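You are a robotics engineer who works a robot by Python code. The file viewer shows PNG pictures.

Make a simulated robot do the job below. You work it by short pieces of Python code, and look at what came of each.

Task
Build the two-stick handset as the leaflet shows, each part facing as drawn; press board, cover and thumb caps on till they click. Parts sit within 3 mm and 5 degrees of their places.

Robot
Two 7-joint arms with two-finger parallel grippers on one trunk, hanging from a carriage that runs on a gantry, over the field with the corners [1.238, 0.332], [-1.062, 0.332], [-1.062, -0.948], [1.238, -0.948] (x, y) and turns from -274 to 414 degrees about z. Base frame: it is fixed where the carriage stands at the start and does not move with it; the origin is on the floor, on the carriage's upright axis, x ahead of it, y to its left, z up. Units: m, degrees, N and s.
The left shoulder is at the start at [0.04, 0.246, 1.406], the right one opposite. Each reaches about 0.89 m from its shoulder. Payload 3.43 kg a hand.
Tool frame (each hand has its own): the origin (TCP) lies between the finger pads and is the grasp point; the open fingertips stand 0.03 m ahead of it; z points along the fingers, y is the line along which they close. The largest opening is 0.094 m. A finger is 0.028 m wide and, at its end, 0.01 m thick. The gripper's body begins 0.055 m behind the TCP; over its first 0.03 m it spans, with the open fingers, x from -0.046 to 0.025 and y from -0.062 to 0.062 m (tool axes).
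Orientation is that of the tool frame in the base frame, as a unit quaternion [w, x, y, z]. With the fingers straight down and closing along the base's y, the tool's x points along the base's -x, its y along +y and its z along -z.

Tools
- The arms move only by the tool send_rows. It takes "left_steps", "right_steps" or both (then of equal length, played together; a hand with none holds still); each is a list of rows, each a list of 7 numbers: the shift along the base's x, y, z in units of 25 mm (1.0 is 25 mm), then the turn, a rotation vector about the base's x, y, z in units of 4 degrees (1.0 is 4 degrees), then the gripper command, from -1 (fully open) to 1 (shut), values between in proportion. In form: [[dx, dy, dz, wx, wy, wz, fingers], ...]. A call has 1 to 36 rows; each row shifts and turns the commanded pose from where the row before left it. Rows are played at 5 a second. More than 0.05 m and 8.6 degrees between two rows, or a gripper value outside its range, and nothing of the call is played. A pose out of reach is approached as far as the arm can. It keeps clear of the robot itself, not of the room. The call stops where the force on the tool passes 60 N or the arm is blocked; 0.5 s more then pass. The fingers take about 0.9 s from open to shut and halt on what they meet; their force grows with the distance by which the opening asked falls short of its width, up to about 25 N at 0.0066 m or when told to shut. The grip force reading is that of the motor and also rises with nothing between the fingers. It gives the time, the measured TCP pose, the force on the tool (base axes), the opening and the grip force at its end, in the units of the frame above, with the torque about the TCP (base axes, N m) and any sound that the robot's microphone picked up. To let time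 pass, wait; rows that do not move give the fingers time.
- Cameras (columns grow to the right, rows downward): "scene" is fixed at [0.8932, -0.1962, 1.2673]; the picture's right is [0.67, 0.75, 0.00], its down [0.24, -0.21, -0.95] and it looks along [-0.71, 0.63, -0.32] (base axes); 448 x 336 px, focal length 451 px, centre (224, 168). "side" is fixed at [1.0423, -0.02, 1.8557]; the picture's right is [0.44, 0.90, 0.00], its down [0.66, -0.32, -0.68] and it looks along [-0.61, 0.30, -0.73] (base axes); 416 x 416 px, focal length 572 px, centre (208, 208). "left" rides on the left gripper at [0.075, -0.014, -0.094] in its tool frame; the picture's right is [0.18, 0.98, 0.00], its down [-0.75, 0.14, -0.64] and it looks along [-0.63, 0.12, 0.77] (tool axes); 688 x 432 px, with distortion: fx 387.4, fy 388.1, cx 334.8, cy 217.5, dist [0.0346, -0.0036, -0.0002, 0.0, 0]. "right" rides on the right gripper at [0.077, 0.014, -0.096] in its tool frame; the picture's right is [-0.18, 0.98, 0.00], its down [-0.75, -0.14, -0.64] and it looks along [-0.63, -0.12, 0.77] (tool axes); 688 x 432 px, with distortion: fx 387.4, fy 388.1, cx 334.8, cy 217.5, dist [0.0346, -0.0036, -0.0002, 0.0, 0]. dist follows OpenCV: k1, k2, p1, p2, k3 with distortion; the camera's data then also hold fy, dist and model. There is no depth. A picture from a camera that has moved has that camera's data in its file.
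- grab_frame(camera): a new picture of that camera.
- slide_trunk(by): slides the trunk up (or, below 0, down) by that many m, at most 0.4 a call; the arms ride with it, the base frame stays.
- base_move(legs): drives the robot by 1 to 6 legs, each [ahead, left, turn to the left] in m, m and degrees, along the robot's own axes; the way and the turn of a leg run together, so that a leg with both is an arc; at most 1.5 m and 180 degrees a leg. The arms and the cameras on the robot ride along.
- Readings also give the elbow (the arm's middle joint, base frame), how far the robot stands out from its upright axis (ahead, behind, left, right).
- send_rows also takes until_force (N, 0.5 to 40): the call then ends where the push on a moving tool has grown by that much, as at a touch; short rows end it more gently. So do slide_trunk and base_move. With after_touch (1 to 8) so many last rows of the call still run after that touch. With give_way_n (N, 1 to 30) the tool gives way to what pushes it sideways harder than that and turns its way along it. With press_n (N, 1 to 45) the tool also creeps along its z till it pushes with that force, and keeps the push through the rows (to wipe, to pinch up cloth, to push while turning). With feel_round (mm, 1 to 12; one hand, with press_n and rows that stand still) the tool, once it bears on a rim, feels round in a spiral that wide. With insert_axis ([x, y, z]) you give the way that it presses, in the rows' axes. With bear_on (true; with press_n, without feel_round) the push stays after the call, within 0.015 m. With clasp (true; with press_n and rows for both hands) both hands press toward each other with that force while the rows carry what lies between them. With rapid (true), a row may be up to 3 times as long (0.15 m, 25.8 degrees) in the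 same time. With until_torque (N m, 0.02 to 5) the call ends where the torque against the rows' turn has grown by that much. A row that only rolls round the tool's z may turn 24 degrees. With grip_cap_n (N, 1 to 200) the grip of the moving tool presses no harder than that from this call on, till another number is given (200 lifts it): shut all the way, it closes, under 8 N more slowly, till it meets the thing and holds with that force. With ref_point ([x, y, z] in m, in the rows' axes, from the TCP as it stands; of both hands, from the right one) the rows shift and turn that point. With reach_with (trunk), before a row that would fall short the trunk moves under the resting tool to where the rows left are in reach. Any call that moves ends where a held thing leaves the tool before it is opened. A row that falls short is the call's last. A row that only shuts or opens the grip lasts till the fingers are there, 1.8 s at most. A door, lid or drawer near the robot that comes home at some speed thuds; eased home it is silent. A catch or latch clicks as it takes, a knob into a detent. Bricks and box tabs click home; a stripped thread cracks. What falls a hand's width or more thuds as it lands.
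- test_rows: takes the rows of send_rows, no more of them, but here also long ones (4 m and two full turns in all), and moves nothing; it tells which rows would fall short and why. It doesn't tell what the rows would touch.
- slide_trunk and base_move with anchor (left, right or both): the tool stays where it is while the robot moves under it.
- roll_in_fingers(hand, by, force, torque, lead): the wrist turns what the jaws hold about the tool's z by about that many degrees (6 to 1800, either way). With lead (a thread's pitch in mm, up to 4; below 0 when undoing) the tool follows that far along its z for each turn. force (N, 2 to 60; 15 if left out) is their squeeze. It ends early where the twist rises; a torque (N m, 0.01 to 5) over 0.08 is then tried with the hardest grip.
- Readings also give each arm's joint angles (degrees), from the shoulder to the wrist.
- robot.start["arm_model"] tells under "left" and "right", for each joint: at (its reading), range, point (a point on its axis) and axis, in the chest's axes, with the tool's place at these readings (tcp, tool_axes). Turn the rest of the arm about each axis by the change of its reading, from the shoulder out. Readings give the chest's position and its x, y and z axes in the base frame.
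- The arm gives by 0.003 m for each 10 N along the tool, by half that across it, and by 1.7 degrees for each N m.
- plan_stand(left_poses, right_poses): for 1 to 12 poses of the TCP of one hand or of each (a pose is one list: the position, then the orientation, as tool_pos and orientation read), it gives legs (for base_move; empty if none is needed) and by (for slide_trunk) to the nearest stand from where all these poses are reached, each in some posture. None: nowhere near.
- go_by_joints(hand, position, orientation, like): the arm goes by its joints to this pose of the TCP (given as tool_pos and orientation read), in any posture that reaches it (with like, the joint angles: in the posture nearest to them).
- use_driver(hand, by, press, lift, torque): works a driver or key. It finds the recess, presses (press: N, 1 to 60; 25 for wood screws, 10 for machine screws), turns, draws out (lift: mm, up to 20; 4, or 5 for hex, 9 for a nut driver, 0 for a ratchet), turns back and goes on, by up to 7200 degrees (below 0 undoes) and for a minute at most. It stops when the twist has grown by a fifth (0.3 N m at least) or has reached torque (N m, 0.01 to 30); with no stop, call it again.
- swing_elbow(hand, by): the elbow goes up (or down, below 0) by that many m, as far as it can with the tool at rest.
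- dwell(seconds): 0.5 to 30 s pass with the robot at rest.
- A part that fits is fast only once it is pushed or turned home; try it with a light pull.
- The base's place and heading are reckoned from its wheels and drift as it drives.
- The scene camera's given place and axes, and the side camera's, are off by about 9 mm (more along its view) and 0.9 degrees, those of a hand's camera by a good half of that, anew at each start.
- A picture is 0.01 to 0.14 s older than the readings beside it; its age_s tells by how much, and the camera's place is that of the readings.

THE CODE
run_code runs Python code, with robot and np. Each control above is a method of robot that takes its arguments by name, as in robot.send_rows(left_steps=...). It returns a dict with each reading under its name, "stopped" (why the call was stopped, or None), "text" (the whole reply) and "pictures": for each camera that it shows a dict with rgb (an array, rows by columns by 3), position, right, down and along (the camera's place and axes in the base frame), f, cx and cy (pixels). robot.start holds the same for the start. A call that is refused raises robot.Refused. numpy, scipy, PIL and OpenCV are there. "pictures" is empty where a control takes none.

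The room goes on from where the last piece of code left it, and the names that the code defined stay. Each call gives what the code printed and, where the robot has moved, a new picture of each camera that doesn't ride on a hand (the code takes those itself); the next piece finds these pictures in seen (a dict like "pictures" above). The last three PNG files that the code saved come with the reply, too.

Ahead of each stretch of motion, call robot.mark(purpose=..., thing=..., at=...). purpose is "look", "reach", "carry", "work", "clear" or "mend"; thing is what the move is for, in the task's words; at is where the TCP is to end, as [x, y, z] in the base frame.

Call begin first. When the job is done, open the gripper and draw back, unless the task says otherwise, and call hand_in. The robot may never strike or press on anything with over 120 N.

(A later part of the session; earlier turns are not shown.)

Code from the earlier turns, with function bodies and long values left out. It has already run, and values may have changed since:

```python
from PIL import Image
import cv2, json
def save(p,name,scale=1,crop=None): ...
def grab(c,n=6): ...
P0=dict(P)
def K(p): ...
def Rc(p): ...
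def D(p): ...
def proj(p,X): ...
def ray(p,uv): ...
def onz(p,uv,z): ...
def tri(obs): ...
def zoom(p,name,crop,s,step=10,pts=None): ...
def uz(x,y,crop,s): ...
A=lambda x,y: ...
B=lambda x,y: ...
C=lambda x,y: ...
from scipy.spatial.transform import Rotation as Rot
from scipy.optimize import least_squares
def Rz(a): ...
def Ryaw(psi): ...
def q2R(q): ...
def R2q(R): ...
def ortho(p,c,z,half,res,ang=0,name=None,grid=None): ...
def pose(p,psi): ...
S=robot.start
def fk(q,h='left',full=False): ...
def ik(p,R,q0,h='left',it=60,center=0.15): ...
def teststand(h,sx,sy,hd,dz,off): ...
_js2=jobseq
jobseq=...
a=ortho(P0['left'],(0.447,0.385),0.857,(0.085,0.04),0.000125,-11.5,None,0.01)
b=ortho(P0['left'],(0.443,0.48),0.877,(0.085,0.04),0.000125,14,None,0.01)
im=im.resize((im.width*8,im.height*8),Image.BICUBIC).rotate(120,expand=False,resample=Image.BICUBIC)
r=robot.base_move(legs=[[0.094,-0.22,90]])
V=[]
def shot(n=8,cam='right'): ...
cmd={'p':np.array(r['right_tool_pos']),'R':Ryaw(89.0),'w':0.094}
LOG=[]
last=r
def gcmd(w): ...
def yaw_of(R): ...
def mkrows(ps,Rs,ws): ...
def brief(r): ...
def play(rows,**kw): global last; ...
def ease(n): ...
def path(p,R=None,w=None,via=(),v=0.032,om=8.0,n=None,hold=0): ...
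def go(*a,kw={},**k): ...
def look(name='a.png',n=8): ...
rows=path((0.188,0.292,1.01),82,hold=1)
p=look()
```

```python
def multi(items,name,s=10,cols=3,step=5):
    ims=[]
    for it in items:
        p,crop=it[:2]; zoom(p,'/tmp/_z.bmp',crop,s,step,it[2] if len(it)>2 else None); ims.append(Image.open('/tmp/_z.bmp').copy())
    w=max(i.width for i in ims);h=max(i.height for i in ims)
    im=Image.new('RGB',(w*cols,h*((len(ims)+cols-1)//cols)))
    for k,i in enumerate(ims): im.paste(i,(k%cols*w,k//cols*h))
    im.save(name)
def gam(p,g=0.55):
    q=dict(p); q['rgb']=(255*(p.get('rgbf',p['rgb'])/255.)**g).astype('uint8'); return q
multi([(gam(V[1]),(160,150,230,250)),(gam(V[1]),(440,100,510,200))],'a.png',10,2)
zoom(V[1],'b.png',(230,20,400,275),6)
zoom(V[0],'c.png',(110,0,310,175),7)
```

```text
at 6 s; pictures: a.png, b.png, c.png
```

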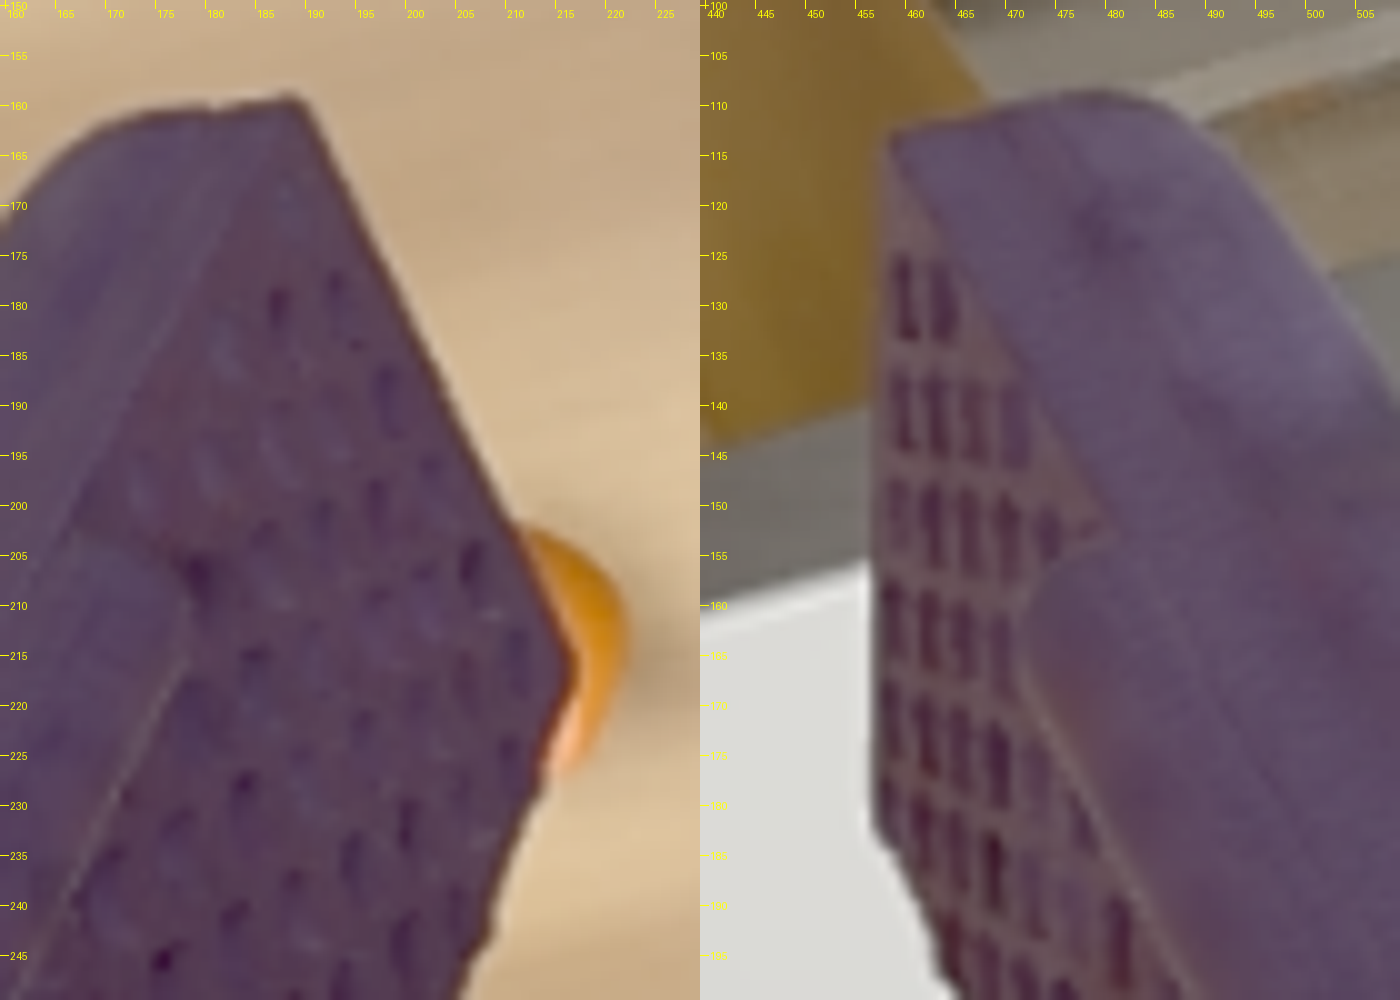

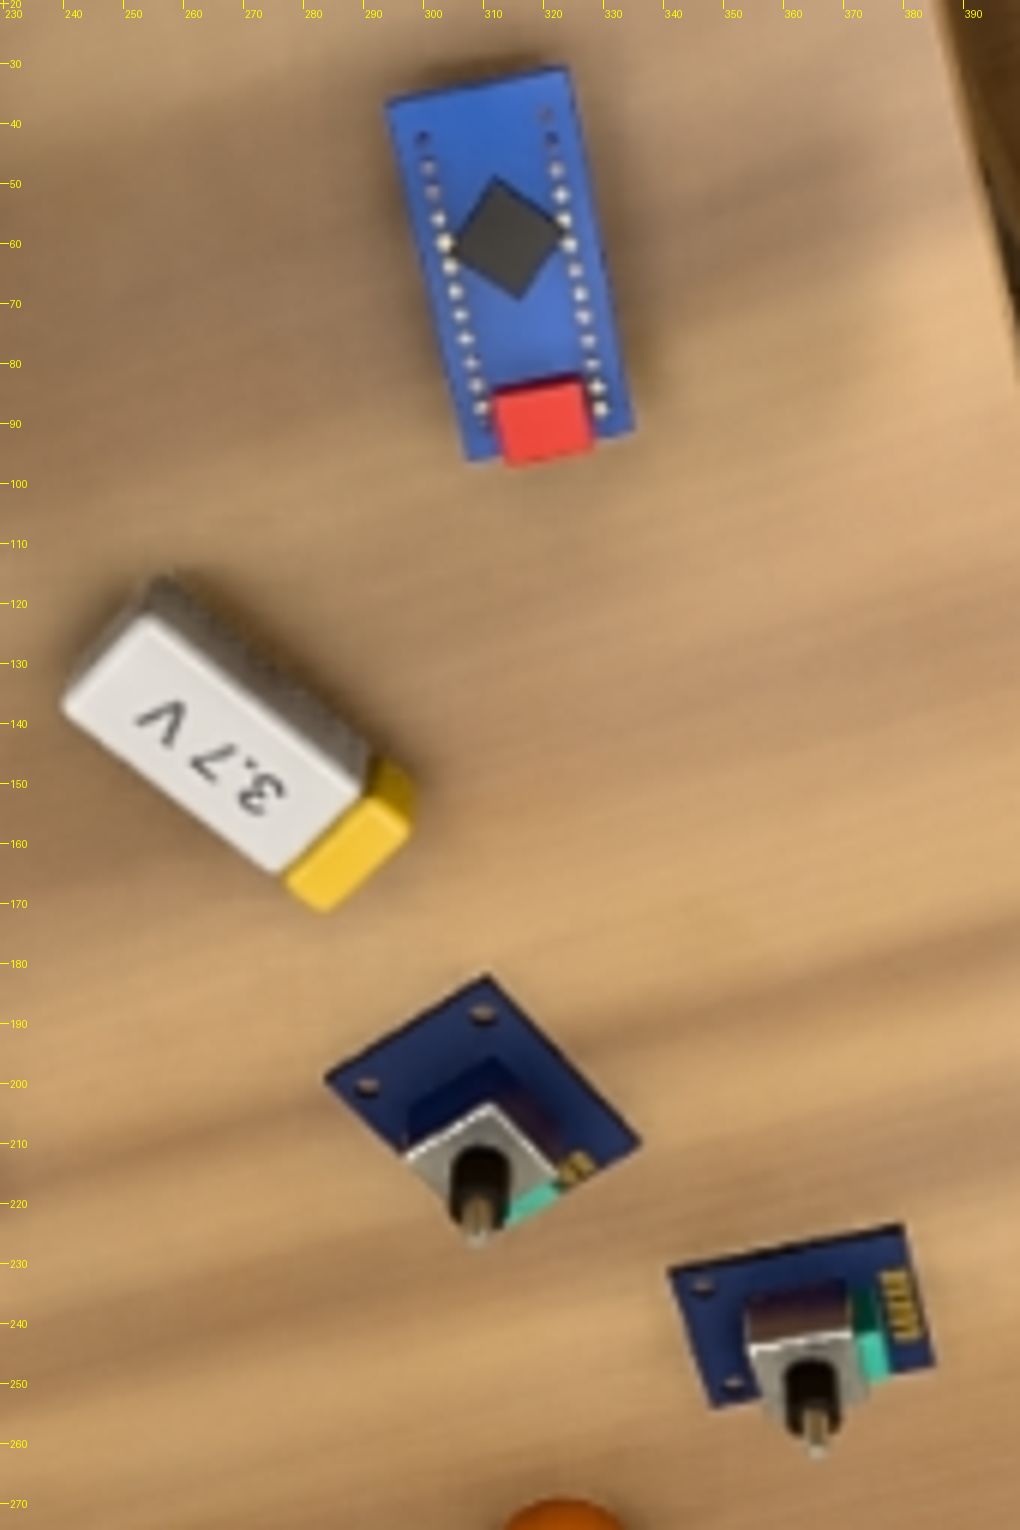

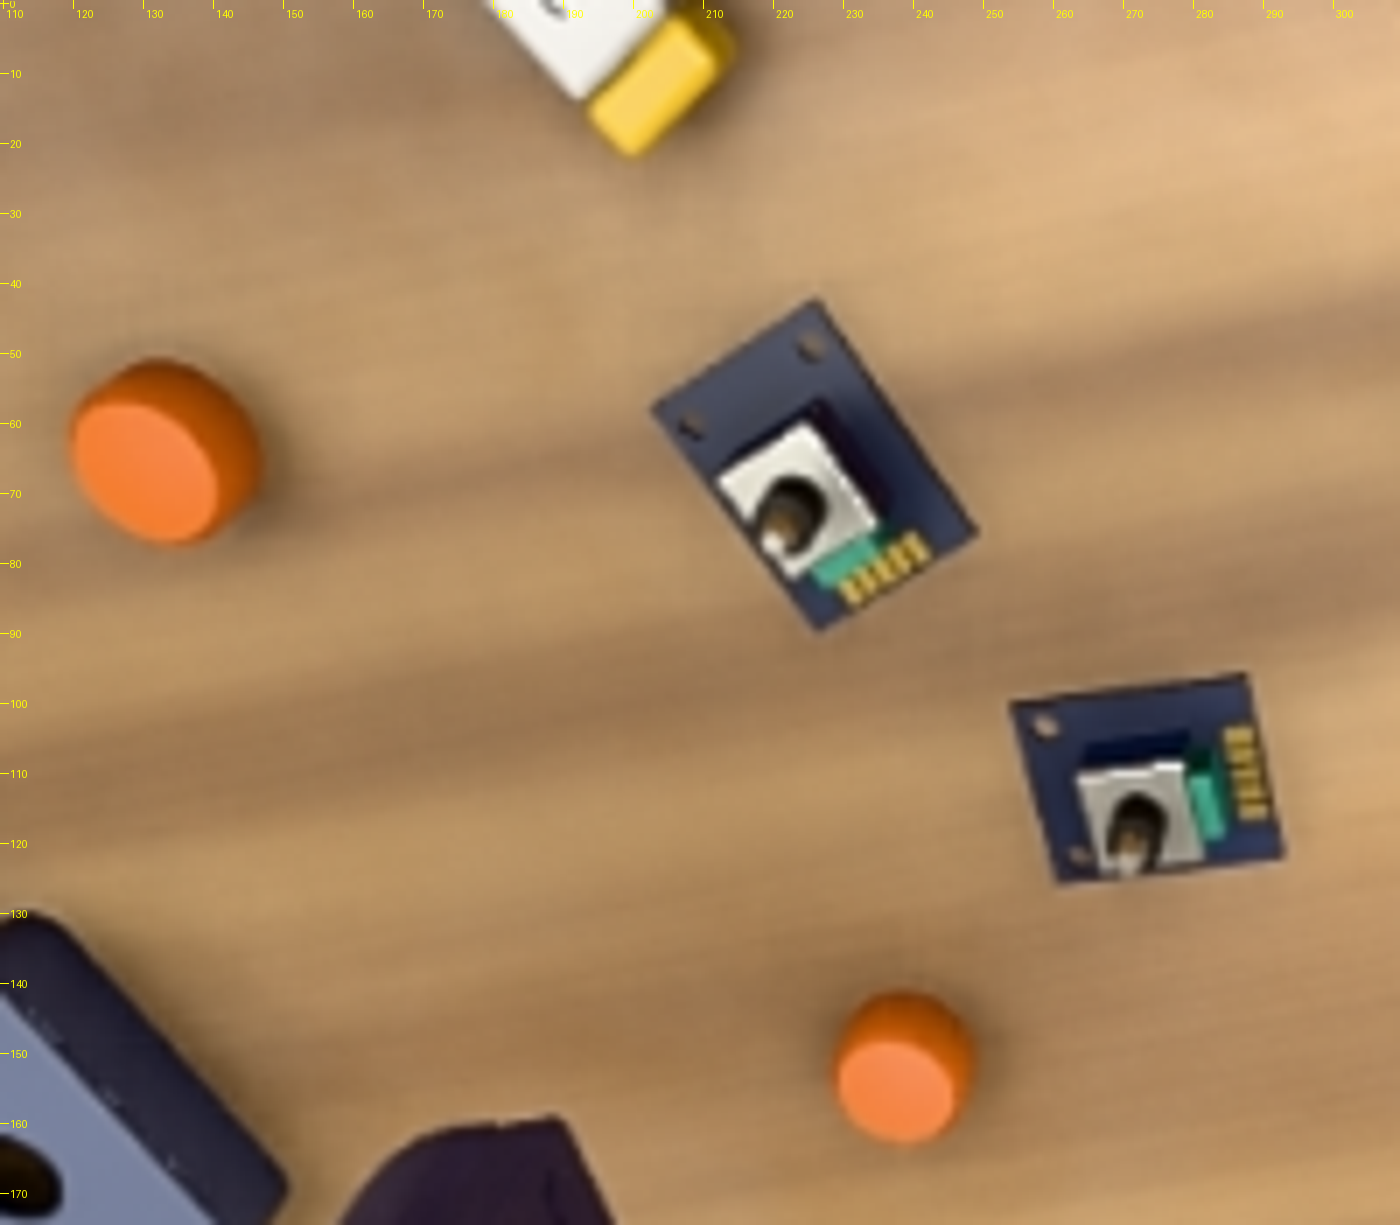

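```python
OBS={}  # name -> {view: uv}
def add(v,crop,s,**pts):
    for k,(x,y) in pts.items(): OBS.setdefault(k,{})[v]=np.array(uz(x,y,crop,s))
add(1,(230,20),6,s1h1=(368,1085),s1h2=(483,1013),s1c1=(322,1079),s1c2=(487,975),s1c3=(643,1142),s1b1=(405,1158),s1b2=(490,1104),s1tip=(476,1240),
 s2h1=(702,1286),s2h2=(734,1383),s2c1=(667,1271),s2c2=(903,1227),s2c3=(937,1366),s2c4=(712,1410),s2b1=(749,1347),s2b2=(852,1329),s2tip=(817,1452),s2pad=(900,1305),
 by1=(324,913),by2=(284,880),bw=(275,876),by3=(411,829))
add(0,(110,0),7,s1h1=(691,426),s1h2=(812,346),s1c1=(648,409),s1c2=(816,298),s1c3=(980,534),s1b1=(717,480),s1b2=(807,420),s1tip=(773,543),
 s2h1=(1045,724),s2h2=(1080,855),s2c1=(1007,703),s2c2=(1247,673),s2c3=(1287,858),s2c4=(1057,886),s2b1=(1076,773),s2b2=(1183,760),s2tip=(1129,864),s2pad=(1245,773),
 by1=(631,158),by2=(586,112),bw=(578,102),by3=(721,68),cap2=(895,1091))
OBS['cap2'][1]=np.array([648/2-.5,573/2-.5])
tc0=np.array([0.077,0.0143,-0.0958]); Rc0=Rc({'right':[-0.1835,0.983,0],'down':[-0.7535,-0.1407,-0.642],'along':[-0.6313,-0.1178,0.7665]})
FING=[((1,-1),0.094,(189.5,158.8)),((-1,-1),0.094,(217.5,216.3)),((1,1),0.094,(457.8,112.6)),((-1,1),0.094,(456.6,181.8))]
INTR={k:V[0][k] for k in ('f','fy','cx','cy','dist')}
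def mkcam(pos,R,p=None):
    c=dict(INTR,position=np.array(pos),right=R[:,0],down=R[:,1],along=R[:,2])
    if p is not None: c['rgb']=p['rgb'];c['rgbf']=p['rgbf']
    return c
ct=mkcam(tc0,Rc0)
for s,w,uv in FING:
    d=ray(ct,uv)[0]; print(s,onz(ct,uv,0.03)[0], tc0+d*(s[1]*w/2-tc0[1])/d[1])
for k,o in OBS.items(): print(k,*tri([(V[v],uv) for v,uv in o.items()]))
```

```text
(1, -1) [ 0.0115 -0.0532  0.03  ] [ 0.0175 -0.047   0.0184]
(-1, -1) [-0.0169 -0.0535  0.03  ] [-0.0079 -0.047   0.018 ]
(1, 1) [0.0118 0.0451 0.03  ] [0.0079 0.047  0.0376]
(-1, 1) [-0.0174  0.0452  0.03  ] [-0.0228  0.047   0.0372]
s1h1 [0.2657 0.4002 0.8397] [[-0.7, 0.4], [0.7, -0.2]]
s1h2 [0.2451 0.3934 0.8398] [[-0.4, 0.2], [0.4, -0.1]]
s1c1 [0.271  0.3968 0.8399] [[-0.3, 0.1], [0.3, -0.1]]
s1c2 [0.2423 0.3877 0.8395] [[-0.4, 0.2], [0.4, -0.1]]
s1c3 [0.231  0.4223 0.8403] [[-0.5, 0.3], [0.4, -0.2]]
s1b1 [0.2601 0.404  0.8538] [[-0.5, 0.2], [0.4, -0.1]]
s1b2 [0.2453 0.399  0.8535] [[-0.2, 0.1], [0.2, -0.1]]
s1tip [0.2504 0.409  0.8693] [[-0.4, 0.2], [0.4, -0.1]]
s2h1 [0.2308 0.4507 0.842 ] [[-0.4, 0.2], [0.3, -0.1]]
s2h2 [0.2322 0.4719 0.8425] [[-0.4, 0.2], [0.4, -0.2]]
s2c1 [0.2353 0.4467 0.8414] [[-0.5, 0.3], [0.5, -0.2]]
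s2c2 [0.1987 0.4493 0.8415] [[-0.4, 0.2], [0.4, -0.2]]
s2c3 [0.2008 0.4791 0.8418] [[-0.5, 0.3], [0.4, -0.2]]
s2c4 [0.2372 0.4758 0.8433] [[-0.5, 0.2], [0.4, -0.2]]
s2b1 [0.225  0.4541 0.8543] [[-0.6, 0.3], [0.6, -0.2]]
s2b2 [0.2092 0.4554 0.8542] [[-0.4, 0.2], [0.3, -0.1]]
s2tip [0.2176 0.4624 0.8704] [[-0.4, 0.2], [0.4, -0.2]]
s2pad [0.2032 0.4641 0.8423] [[-0.5, 0.3], [0.5, -0.2]]
by1 [0.2556 0.3647 0.8507] [[-0.4, 0.2], [0.4, -0.1]]
by2 [0.2589 0.3587 0.8503] [[-0.6, 0.3], [0.6, -0.2]]
bw [0.2593 0.3574 0.851 ] [[-0.5, 0.2], [0.4, -0.1]]
by3 [0.2406 0.3576 0.8489] [[-0.4, 0.2], [0.3, -0.1]]
cap2 [0.2709 0.5    0.854 ] [[0.6, -0.2], [-0.6, 0.3]]
at 6 s; pictures: none, as the robot has not moved
```

```python
add(1,(230,20),6,m1=(384,102),m2=(567,66),m3=(637,431),m4=(467,464),mchip=(508,239),mred=(544,421),ba=(59,706),bb=(148,613))
tc=np.array([0.0775,0.018,-0.094]);Rt=Rc0.copy()
c=mkcam(V[1]['tcp']+V[1]['R']@tc,V[1]['R']@Rt,V[1])
X=onz(c,[OBS[k][1] for k in ('m1','m2','m3','m4')],0.846);print(X,X.mean(0))
d=(X[2]+X[3]-X[0]-X[1])/2;print(np.degrees(np.arctan2(d[1],d[0])),np.linalg.norm(d),np.linalg.norm(X[0]-X[1]))
m=X.mean(0);a=np.degrees(np.arctan2(d[1],d[0]))
robot.mark(purpose='reach',thing='board',at=[m[0],m[1],0.915])
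go((m[0],m[1],0.915),float(a),0.04,hold=2);p=look()
zoom(gam(p,.7),'b.png',(230,70,420,235),7)
```

```text
[[0.2066 0.2772 0.846 ]
 [0.1874 0.28   0.846 ]
 [0.1927 0.3184 0.846 ]
 [0.2125 0.3159 0.846 ]] [0.1998 0.2979 0.846 ]
81.78311828480341 0.0389727420160446 0.019367520675844643
t 8.0 stop None pos [0.2008, 0.299, 0.9147] cmd [0.1998 0.2979 0.915 ] yaw 81.97 tilt [-0.08  0.09] F [-0.2, 0.4, -0.1] M [-0.01, 0.01, 0.01] open 0.0401 grip 0.1 q [92.6, -7.7, -138.9, 91.8, -40.8, 1.2, -164.1] chest 1.4059 {'right_mean force': [0.04, -0.13, 0.22], "right joints allow a turn about the tool's z of": [360.0, -10.0]}
view 2 cam in tool [ 0.0772  0.0142 -0.0979]
at 8 s; pictures: scene, side, a.png, b.png
```

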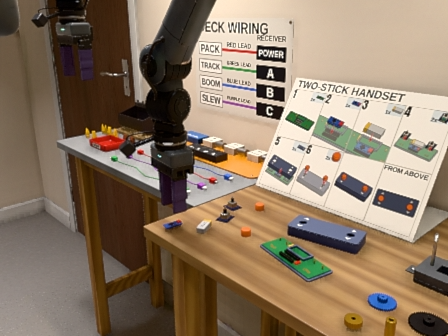

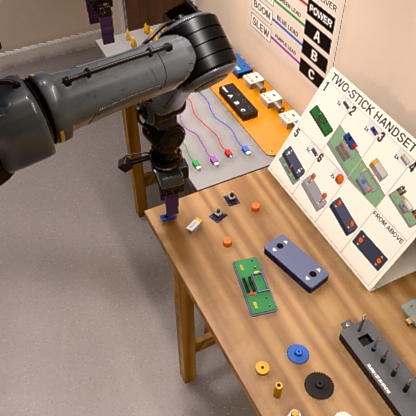

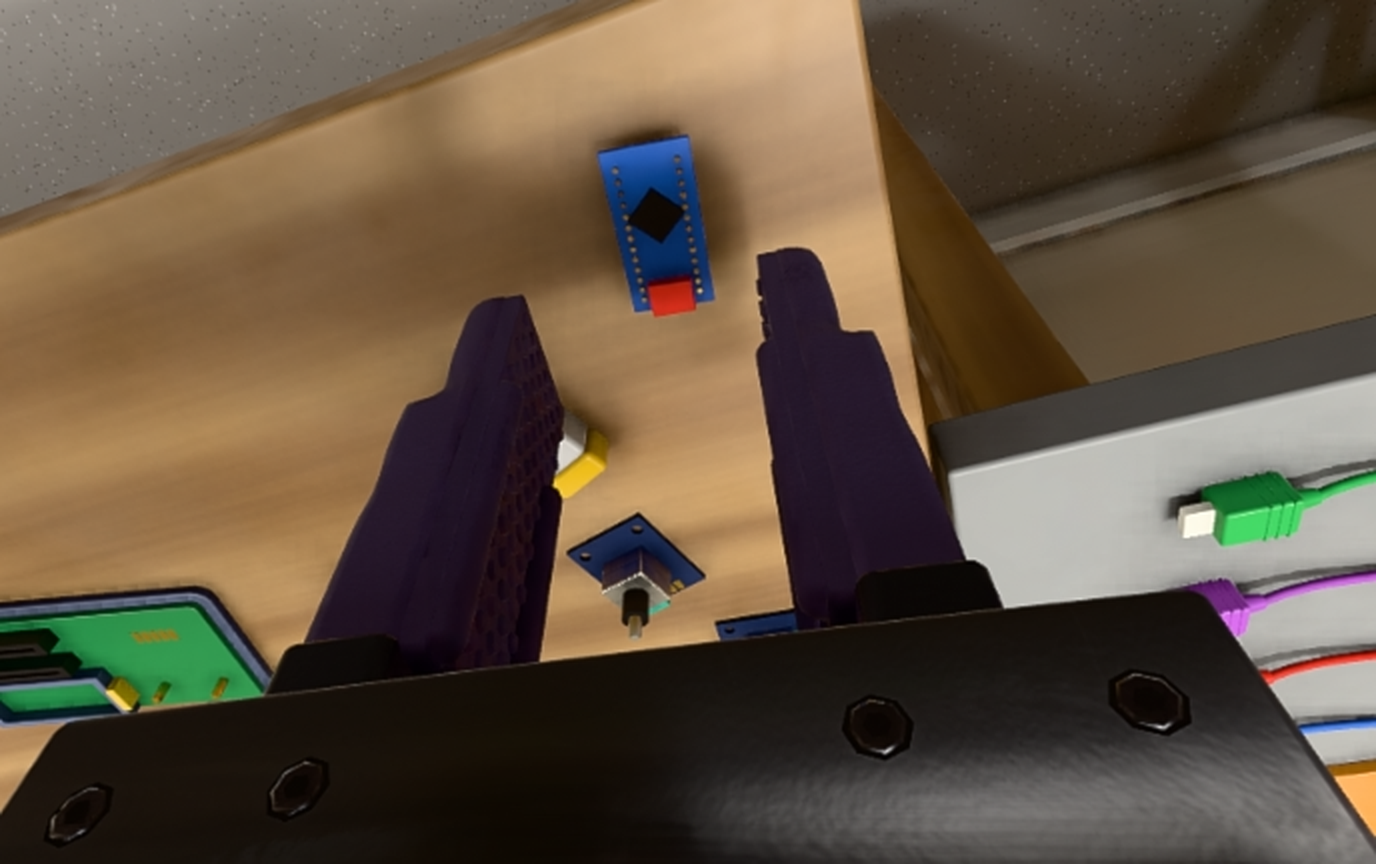

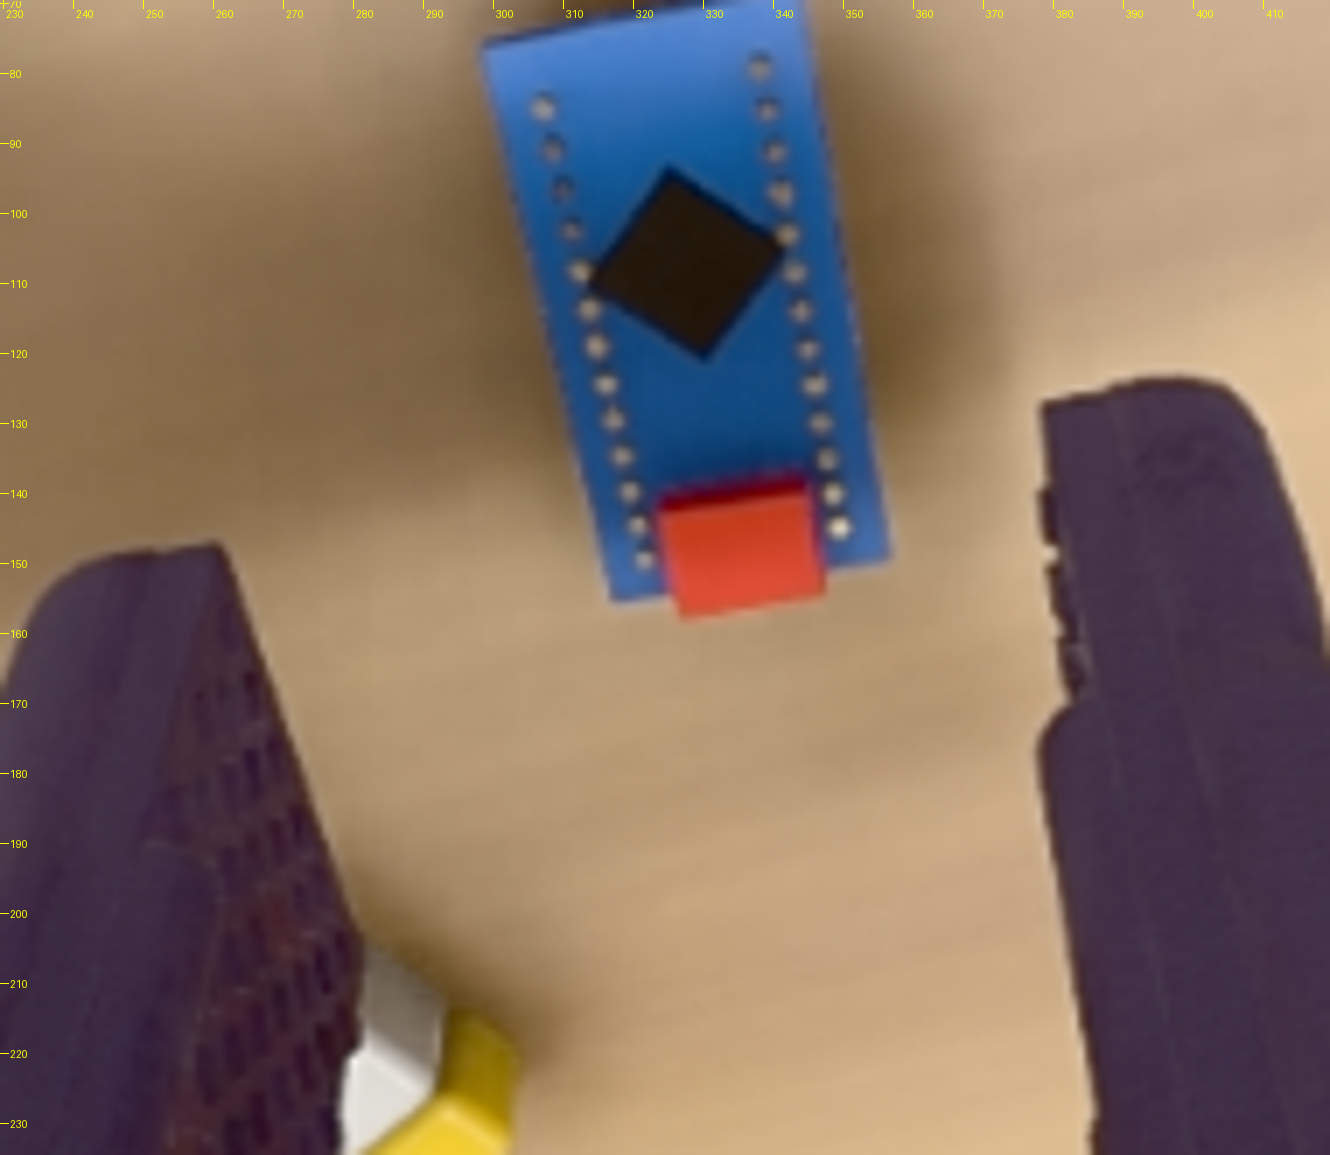

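```python
multi([(gam(V[2],.7),(290,60,370,165)),(gam(V[2],.7),(275,220,355,325))],'a.png',9,2)
multi([(gam(V[0],.7),(0,50,110,120)),(gam(V[1],.7),(0,210,110,280)),(gam(V[2],.7),(0,290,110+20,365)),(gam(V[2],.7),(330,290,440,360))],'b.png',6,2,10)
```

```text
at 8 s; pictures: a.png, b.png
```

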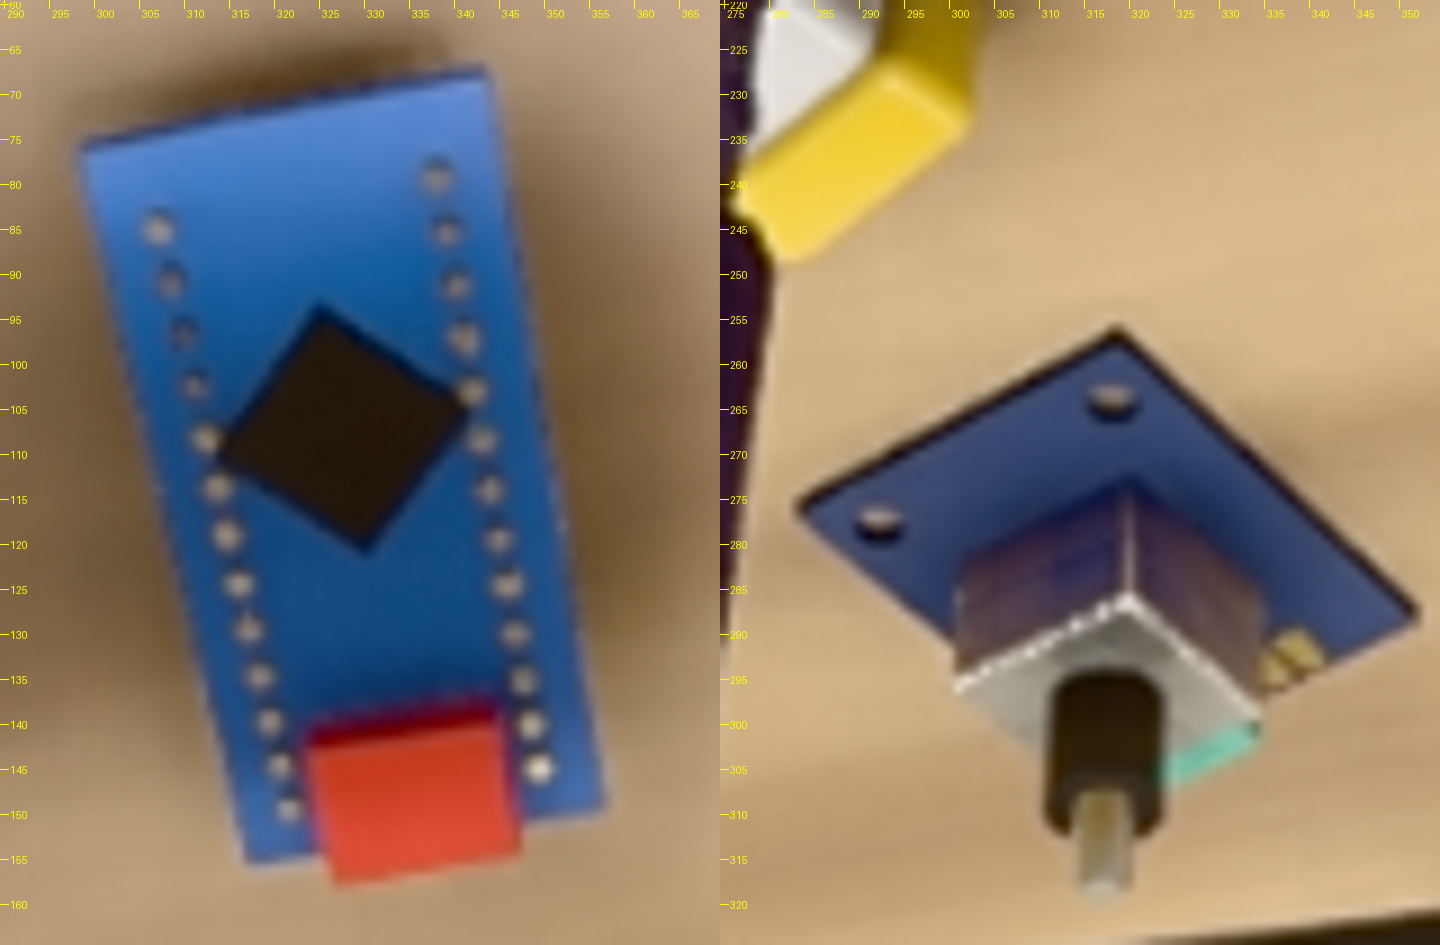

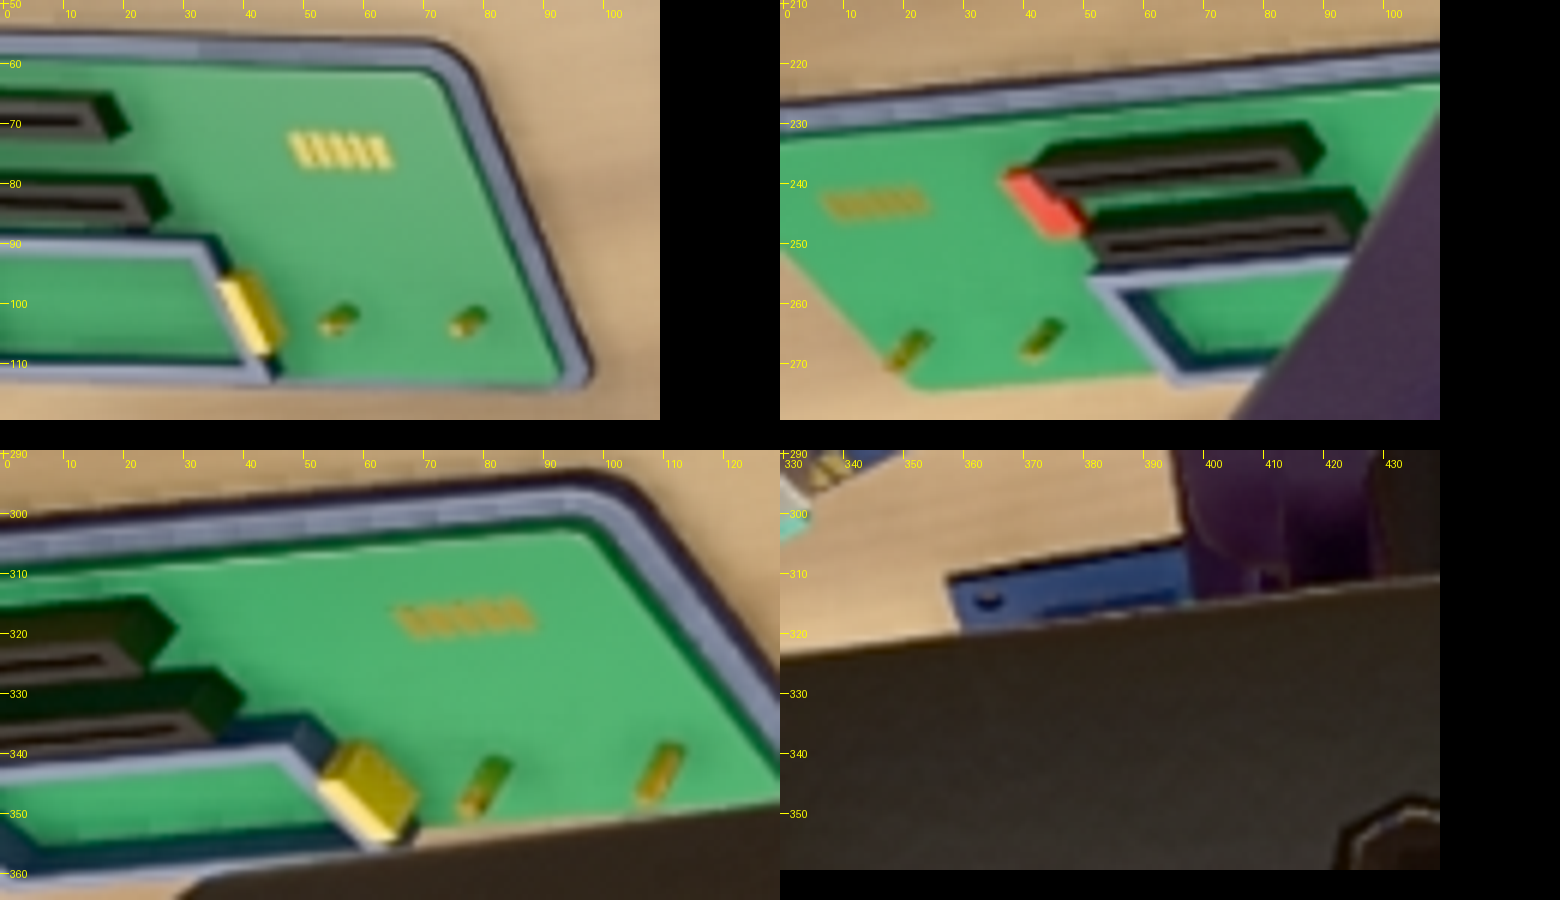

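```python
add(2,(290,60),9,m1=(76,155),m2=(490,74),m3=(609,809),m4=(247,866),mchip=(342,431),mred=(414,803),mp1=(158,230),mp2=(436,178),mp3=(539,768),mp4=(279,765))
add(1,(230,20),6,mp1=(423,139),mp2=(546,115),mp3=(600,409),mp4=(481,408))
add(2,(275-80,220),9,s1h1=(880,526),s1h2=(1111,403),s1c1=(793,512),s1c2=(1117,336),s1c3=(1422,620),s1b1=(952,688),s1b2=(1129,594),s1tip=(1102,889),by3=(972,124))
add(0,(0,50),6,pad1=(341,150),pin1=(461,327),pin2=(330,326),hd1=(82,120),hd2=(122,205))
add(1,(0-130,210),6,pad2=(875,204),hd1=(1282,164),hd2=(1328,230),pin3=(1030,352),pin4=(896,364))
add(2,(0,290-75),6,pad1=(465,617),pin1=(648,794),pin2=(469,808),hd1=(105,660),hd2=(179,727))
add(2,(330-130,290-75),6,s2h1=(989,600),s2c1=(944,580))
FING+=[((1,-1),0.04,uz(222,540,(230,70),7)),((-1,-1),0.04,uz(365,940,(230,70),7)),((1,1),0.04,uz(1040,401,(230,70),7))]
HE={'t':tc0.copy(),'R':Rc0.copy()}
from scipy.sparse import lil_matrix
PLANES=[['s1c1','s1c2','s1c3','s1h1','s1h2','s2c1','s2c2','s2c3','s2c4','s2h1','s2h2'],['m1','m2','m3','m4']]
def prior_pose(p):
    Rv=Rc(p)@Rc0.T
    R=Rot.from_matrix([Rv,p['R']]).mean().as_matrix()
    return (p['tcp']+p['position']-Rv@tc0)/2,R
rod=lambda v:cv2.Rodrigues(np.array(v,float))[0]
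def BA(verbose=True):
    global LM,FP
    names=[k for k,o in OBS.items() if len(o)>=2]; nv=len(V); pr=[prior_pose(p) for p in V]
    X0=np.array([tri([(mkcam(pr[v][0]+pr[v][1]@HE['t'],pr[v][1]@HE['R']),uv) for v,uv in OBS[k].items()])[0] for k in names])
    idx={v:[i for i,k in enumerate(names) if v in OBS[k]] for v in range(nv)}
    uvs={v:np.array([OBS[names[i]][v] for i in idx[v]]) for v in range(nv)}
    def un(x):
        t=tc0+x[:3]*1e-3;R=rod(np.radians(x[3:6]))@Rc0; fp=x[6:9]*1e-3
        T=[(pr[v][0]+x[9+6*v:12+6*v]*1e-3,rod(np.radians(x[12+6*v:15+6*v]))@pr[v][1]) for v in range(nv)]
        return t,R,fp,T,X0+x[9+6*nv:].reshape(-1,3)*1e-3
    def res(x):
        t,R,fp,T,X=un(x); o=[x[:3]/4,x[3:6]/.4,x[6:9]/[1,1,.3]]
        ct=mkcam(t,R)
        o.append(((proj(ct,[(s[0]*(.014+fp[0]),s[1]*(w/2+fp[1]),.03+fp[2]) for s,w,uv in FING])-[f[2] for f in FING])/.4).ravel())
        for v in range(nv):
            o+= [x[9+6*v:12+6*v]/.6,x[12+6*v:15+6*v]/.06]
            if idx[v]: o.append(((proj(mkcam(T[v][0]+T[v][1]@t,T[v][1]@R),X[idx[v]])-uvs[v])/.35).ravel())
        for pl in PLANES:
            z=X[[names.index(k) for k in pl if k in names],2]; o.append((z-z.mean())/.0002)
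        return np.concatenate(o)
    s=least_squares(res,np.zeros(9+6*nv+3*len(names)),loss='soft_l1',f_scale=2,diff_step=None)
    t,R,FP,T,X=un(s.x); HE['t']=t;HE['R']=R; LM=dict(zip(names,X))
    sd=np.sqrt(np.diag(np.linalg.inv(s.jac.T@s.jac)))
    for v in range(nv): V[v]['T']=T[v]; V[v]['c']=mkcam(T[v][0]+T[v][1]@t,T[v][1]@R,V[v])
    if verbose:
        print('rms',np.sqrt(np.mean(s.fun**2)),'HE',s.x[:9],'sd',sd[:9])
        for v in range(nv): print(v,s.x[9+6*v:15+6*v],'T-cmd',(T[v][0]-V[v]['cmd'][0])*1e3,Rot.from_matrix(T[v][1]@V[v]['cmd'][1].T).as_rotvec(degrees=True))
    return s
s=BA(); print(s.fun[9:23])
for k,x in LM.items(): print(k,x)
X=np.array([LM[k] for k in ('m1','m2','m3','m4')]);print((X-V[2]['T'][0])@V[2]['T'][1])
print(np.linalg.norm(LM['mp3']-LM['mp2'])/12,np.linalg.norm(LM['mp1']-LM['mp2']),np.linalg.norm(LM['s1c1']-LM['s1c2']),np.linalg.norm(LM['s1c3']-LM['s1c2']),np.linalg.norm(LM['s1h1']-LM['s1h2']))
```

```text
rms 0.6659144454134666 HE [-0.424   2.8582  2.5344 -0.2055  0.4628 -0.135  -0.2092  0.9495 -0.0136] sd [0.517  0.5216 0.6634 0.1708 0.1802 0.1331 0.1223 0.1686 0.2994]
0 [-0.1984  0.0393 -0.2059  0.0123  0.0336 -0.0072] T-cmd [ 0.183   1.0453 -0.2566] [-0.0287 -0.0044 -0.0413]
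1 [-0.0369 -0.1776  0.3197 -0.0208 -0.0199 -0.0502] T-cmd [0.7399 0.8434 0.6002] [ 0.0709 -0.0229 -0.0408]
2 [ 0.2371  0.1374 -0.1065 -0.0012 -0.0075  0.0564] T-cmd [1.43   1.161  0.6578] [ 0.0745 -0.0206  0.2391]
[-0.1098 -1.0696  0.6087 -0.3549  0.5842  1.1307 -0.0938 -3.3527 -0.4697 -0.1812  0.1895  7.1589 -0.598   0.2365]
s1h1 [0.2585 0.3952 0.8418]
s1h2 [0.2386 0.3886 0.8418]
s1c1 [0.2639 0.392  0.8418]
s1c2 [0.2359 0.3828 0.8418]
s1c3 [0.2248 0.4171 0.8418]
s1b1 [0.2538 0.3997 0.8541]
s1b2 [0.2392 0.3948 0.8538]
s1tip [0.2442 0.4047 0.8694]
s2h1 [0.2249 0.4461 0.8419]
s2h2 [0.2263 0.467  0.8418]
s2c1 [0.2291 0.4415 0.8418]
s2c2 [0.1932 0.4443 0.8418]
s2c3 [0.1952 0.4737 0.8418]
s2c4 [0.2314 0.4714 0.8418]
s2b1 [0.2191 0.4491 0.8543]
s2b2 [0.2035 0.4503 0.8543]
s2tip [0.2119 0.4575 0.87  ]
s2pad [0.1975 0.4588 0.8425]
by1 [0.249  0.3606 0.8526]
by2 [0.2522 0.3546 0.8523]
bw [0.2526 0.3533 0.8531]
by3 [0.2342 0.3532 0.852 ]
cap2 [0.2645 0.4949 0.8529]
m1 [0.2059 0.2754 0.8476]
m2 [0.1868 0.278  0.8476]
m3 [0.1922 0.3158 0.8475]
m4 [0.2114 0.3131 0.8475]
mchip [0.1986 0.2917 0.8478]
mred [0.201  0.3098 0.852 ]
mp1 [0.2032 0.2793 0.8494]
mp2 [0.1904 0.2813 0.8487]
mp3 [0.1949 0.3118 0.8486]
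mp4 [0.2077 0.3077 0.8479]
pad1 [0.4059 0.3788 0.8479]
pin1 [0.401  0.4072 0.8542]
pin2 [0.4222 0.403  0.854 ]
hd1 [0.4365 0.3659 0.8548]
hd2 [0.4404 0.3791 0.854 ]
[[ 0.0229 -0.0079  0.0681]
 [ 0.0229  0.0113  0.0681]
 [-0.0153  0.0113  0.0681]
 [-0.0153 -0.0081  0.0682]]
0.0025644531321295807 0.012962050226941689 0.029430576881062535 0.03604994634797871 0.021014468792634248
at 8 s; pictures: none, as the robot has not moved
```

```python
del FING[5]
s=BA()
X=np.array([LM[k] for k in ('m1','m2','m3','m4')]);m=X.mean(0);print((X-V[2]['T'][0])@V[2]['T'][1])
tgt=np.array([m[0],m[1],m[2]+0.0275])
d=tgt-V[2]['T'][0];print(d)
robot.mark(purpose='reach',thing='board',at=tgt.tolist())
go(cmd['p']+d,None,0.032,hold=2);p=look()
zoom(gam(p,.7),'b.png',(250,100,410,225),9,5)
```

```text
rms 0.44673923743751875 HE [-0.3364  2.8073  2.5585 -0.2189  0.4831 -0.1519 -0.0614  0.9464 -0.0137] sd [0.5304 0.5292 0.7113 0.1717 0.1824 0.1307 0.1164 0.1917 0.2994]
0 [-0.1953  0.0632 -0.2151  0.0135  0.0341 -0.0066] T-cmd [ 0.1861  1.0692 -0.2659] [-0.0275 -0.004  -0.0406]
1 [-0.0252 -0.1775  0.3263 -0.0206 -0.0205 -0.0502] T-cmd [0.7516 0.8435 0.6068] [ 0.0711 -0.0234 -0.0408]
2 [ 0.2216  0.113  -0.1036 -0.0012 -0.0076  0.056 ] T-cmd [1.4144 1.1367 0.6607] [ 0.0745 -0.0207  0.2387]
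[[ 0.023  -0.0079  0.0681]
 [ 0.0231  0.0113  0.0681]
 [-0.0151  0.0113  0.0682]
 [-0.0151 -0.0081  0.0682]]
[-0.0022 -0.0036 -0.0407]
t 9.3 stop None pos [0.199, 0.2948, 0.8743] cmd [0.1976 0.2943 0.8743] yaw 81.81 tilt [-0.08  0.09] F [-0.2, 0.4, 0.2] M [0.03, 0.01, -0.05] open 0.032 grip 0.0 q [85.0, -7.8, -138.8, 85.3, -41.8, -1.5, -168.0] chest 1.4059 {'right_mean force': [0.15, 0.21, 0.1], "right joints allow a turn about the tool's z of": [360.0, -10.0]}
view 3 cam in tool [ 0.0756  0.0148 -0.0965]
at 9 s; pictures: scene, side, a.png, b.png
```

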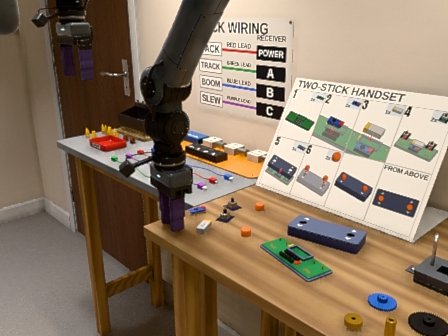

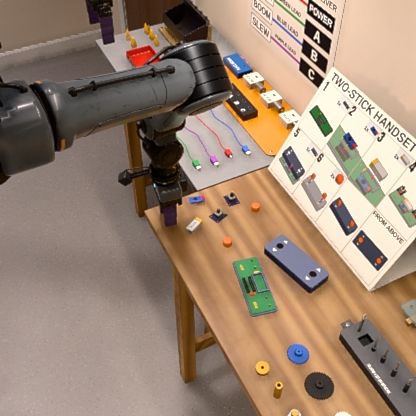

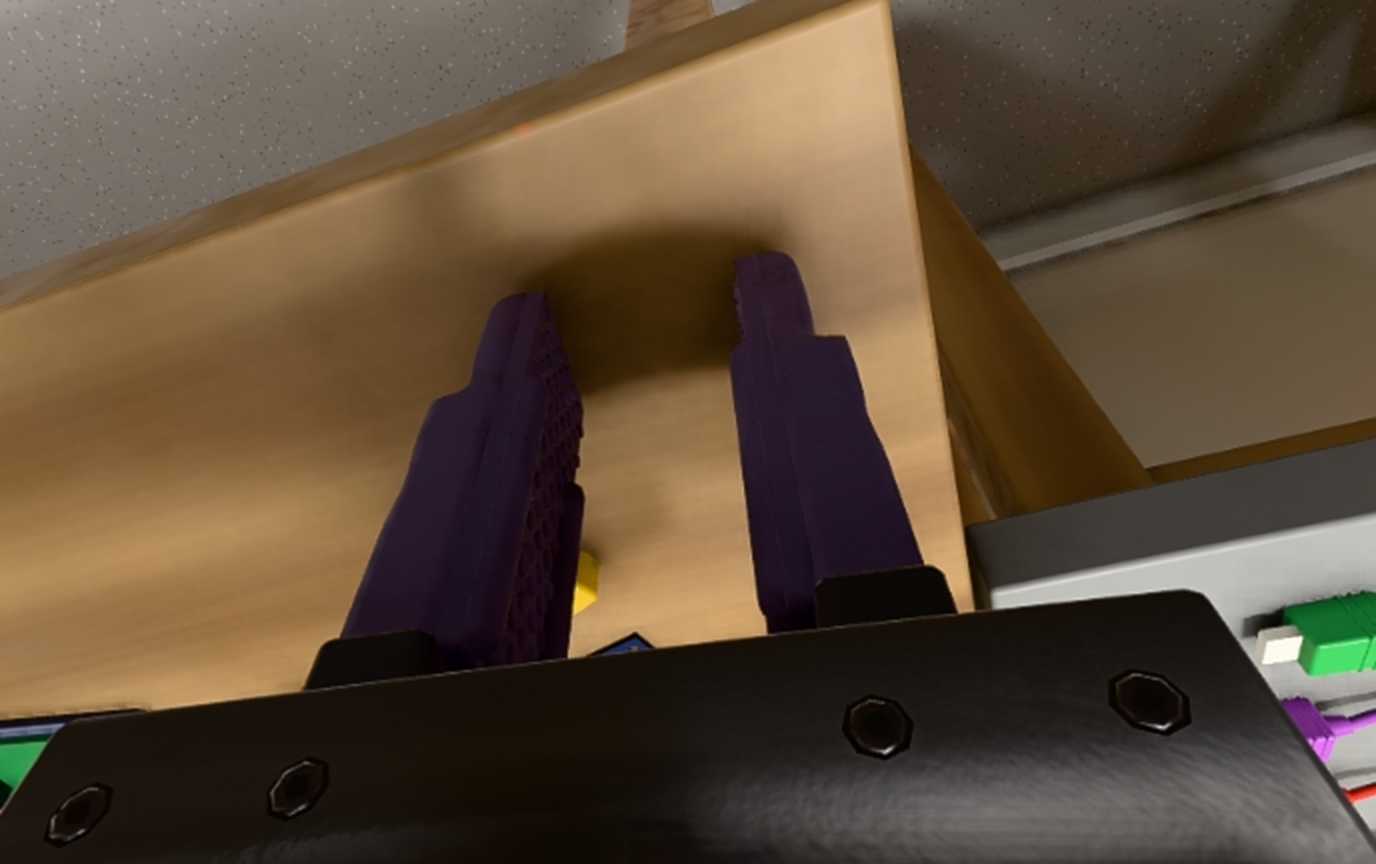

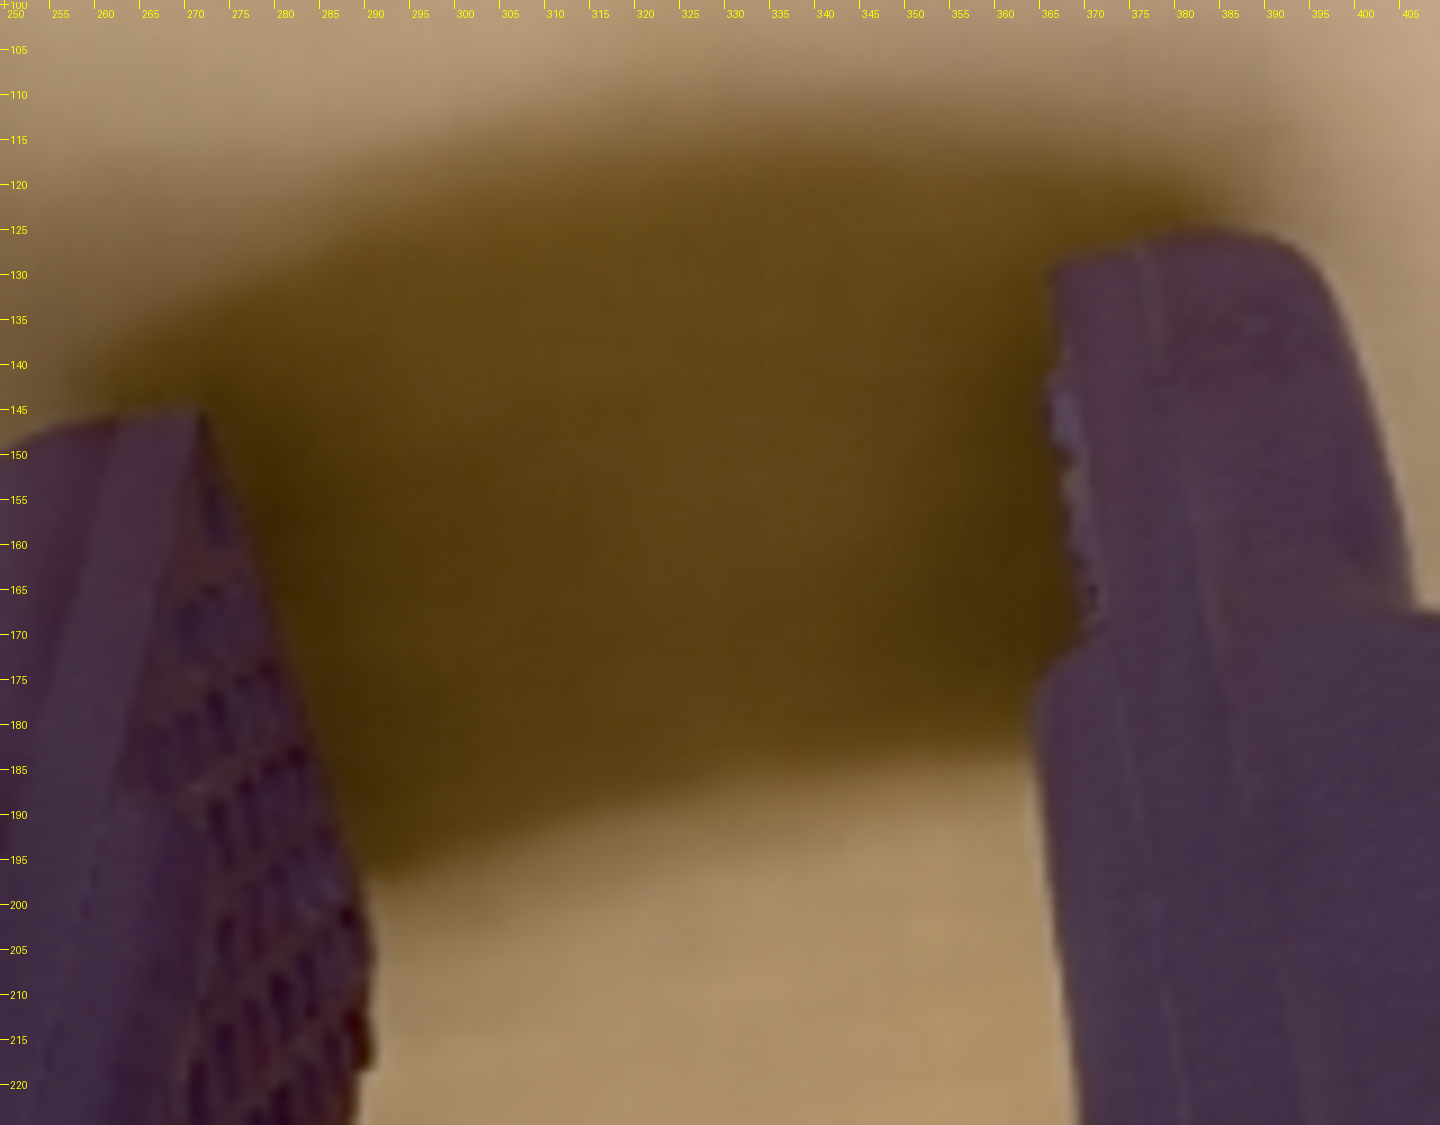

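```python
P1={c:grab(c,10) for c in ('scene','side')}
multi([(P0['scene'],(150,185,280,250)),(P1['scene'],(150,185,280,250))],'a.png',10,1,10)
multi([(P0['side'],(140,180,270,250)),(P1['side'],(140,180,270,250))],'b.png',10,1,10)
a=ortho(P0['side'],(0.22,0.37),0.852,(0.09,0.13),0.00025,0,None,0.02);b=ortho(P1['side'],(0.22,0.37),0.852,(0.09,0.13),0.00025,0,None,0.02)
def cat(ims,name,horiz=True):
    W=sum(i.width for i in ims) if horiz else max(i.width for i in ims);H=max(i.height for i in ims) if horiz else sum(i.height for i in ims)
    im=Image.new('RGB',(W,H));o=0
    for i in ims:
        im.paste(i,(o,0) if horiz else (0,o)); o+=i.width if horiz else i.height
    im.save(name)
cat([a,b],'c.png')
print(last['text'])
```

```text
t: 9.3
left_tool_pos: [-0.2046, 0.3112, 1.1431]
left_orientation: [0.0, -0.7, 0.714, 0.0]
left_contact_force: [-0.1, -0.2, -0.1]
left_mean force: [-0.2, 0.22, 0.06]
left_moment: [0.01, 0.02, 0.02]
left_opening: 0.0941
left_gripper_force: 0.1
left_joint angles: [-31.7, 121.1, 14.3, 119.9, -58.9, 12.6, 136.0]
left_elbow: [-0.3307, 0.0856, 1.5471]
right_tool_pos: [0.199, 0.2948, 0.8743]
right_orientation: [0.0, -0.655, 0.756, 0.001]
right_contact_force: [-0.2, 0.4, 0.2]
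right_mean force: [0.15, 0.21, 0.1]
right_moment: [0.03, 0.01, -0.05]
right_opening: 0.032
right_gripper_force: 0.0
right_joint angles: [85.0, -7.8, -138.8, 85.3, -41.8, -1.5, -168.0]
right_elbow: [0.3877, 0.2822, 1.3564]
right joints allow a turn about the tool's z of: [360.0, -10.0]
trunk travel left (down, up): [-0.719, 0.062]
robot x, y, heading: [0.1996, -0.0847, 88.9]
stands out: [0.441, 0.094, 0.617, 0.311]
chest position: [0.202, -0.084, 1.4059]
chest axes: [[0.0184, 0.9998, 0.0], [-0.9998, 0.0184, 0.0], [0.0, 0.0, 1.0]]
at 9 s; pictures: a.png, b.png, c.png
```

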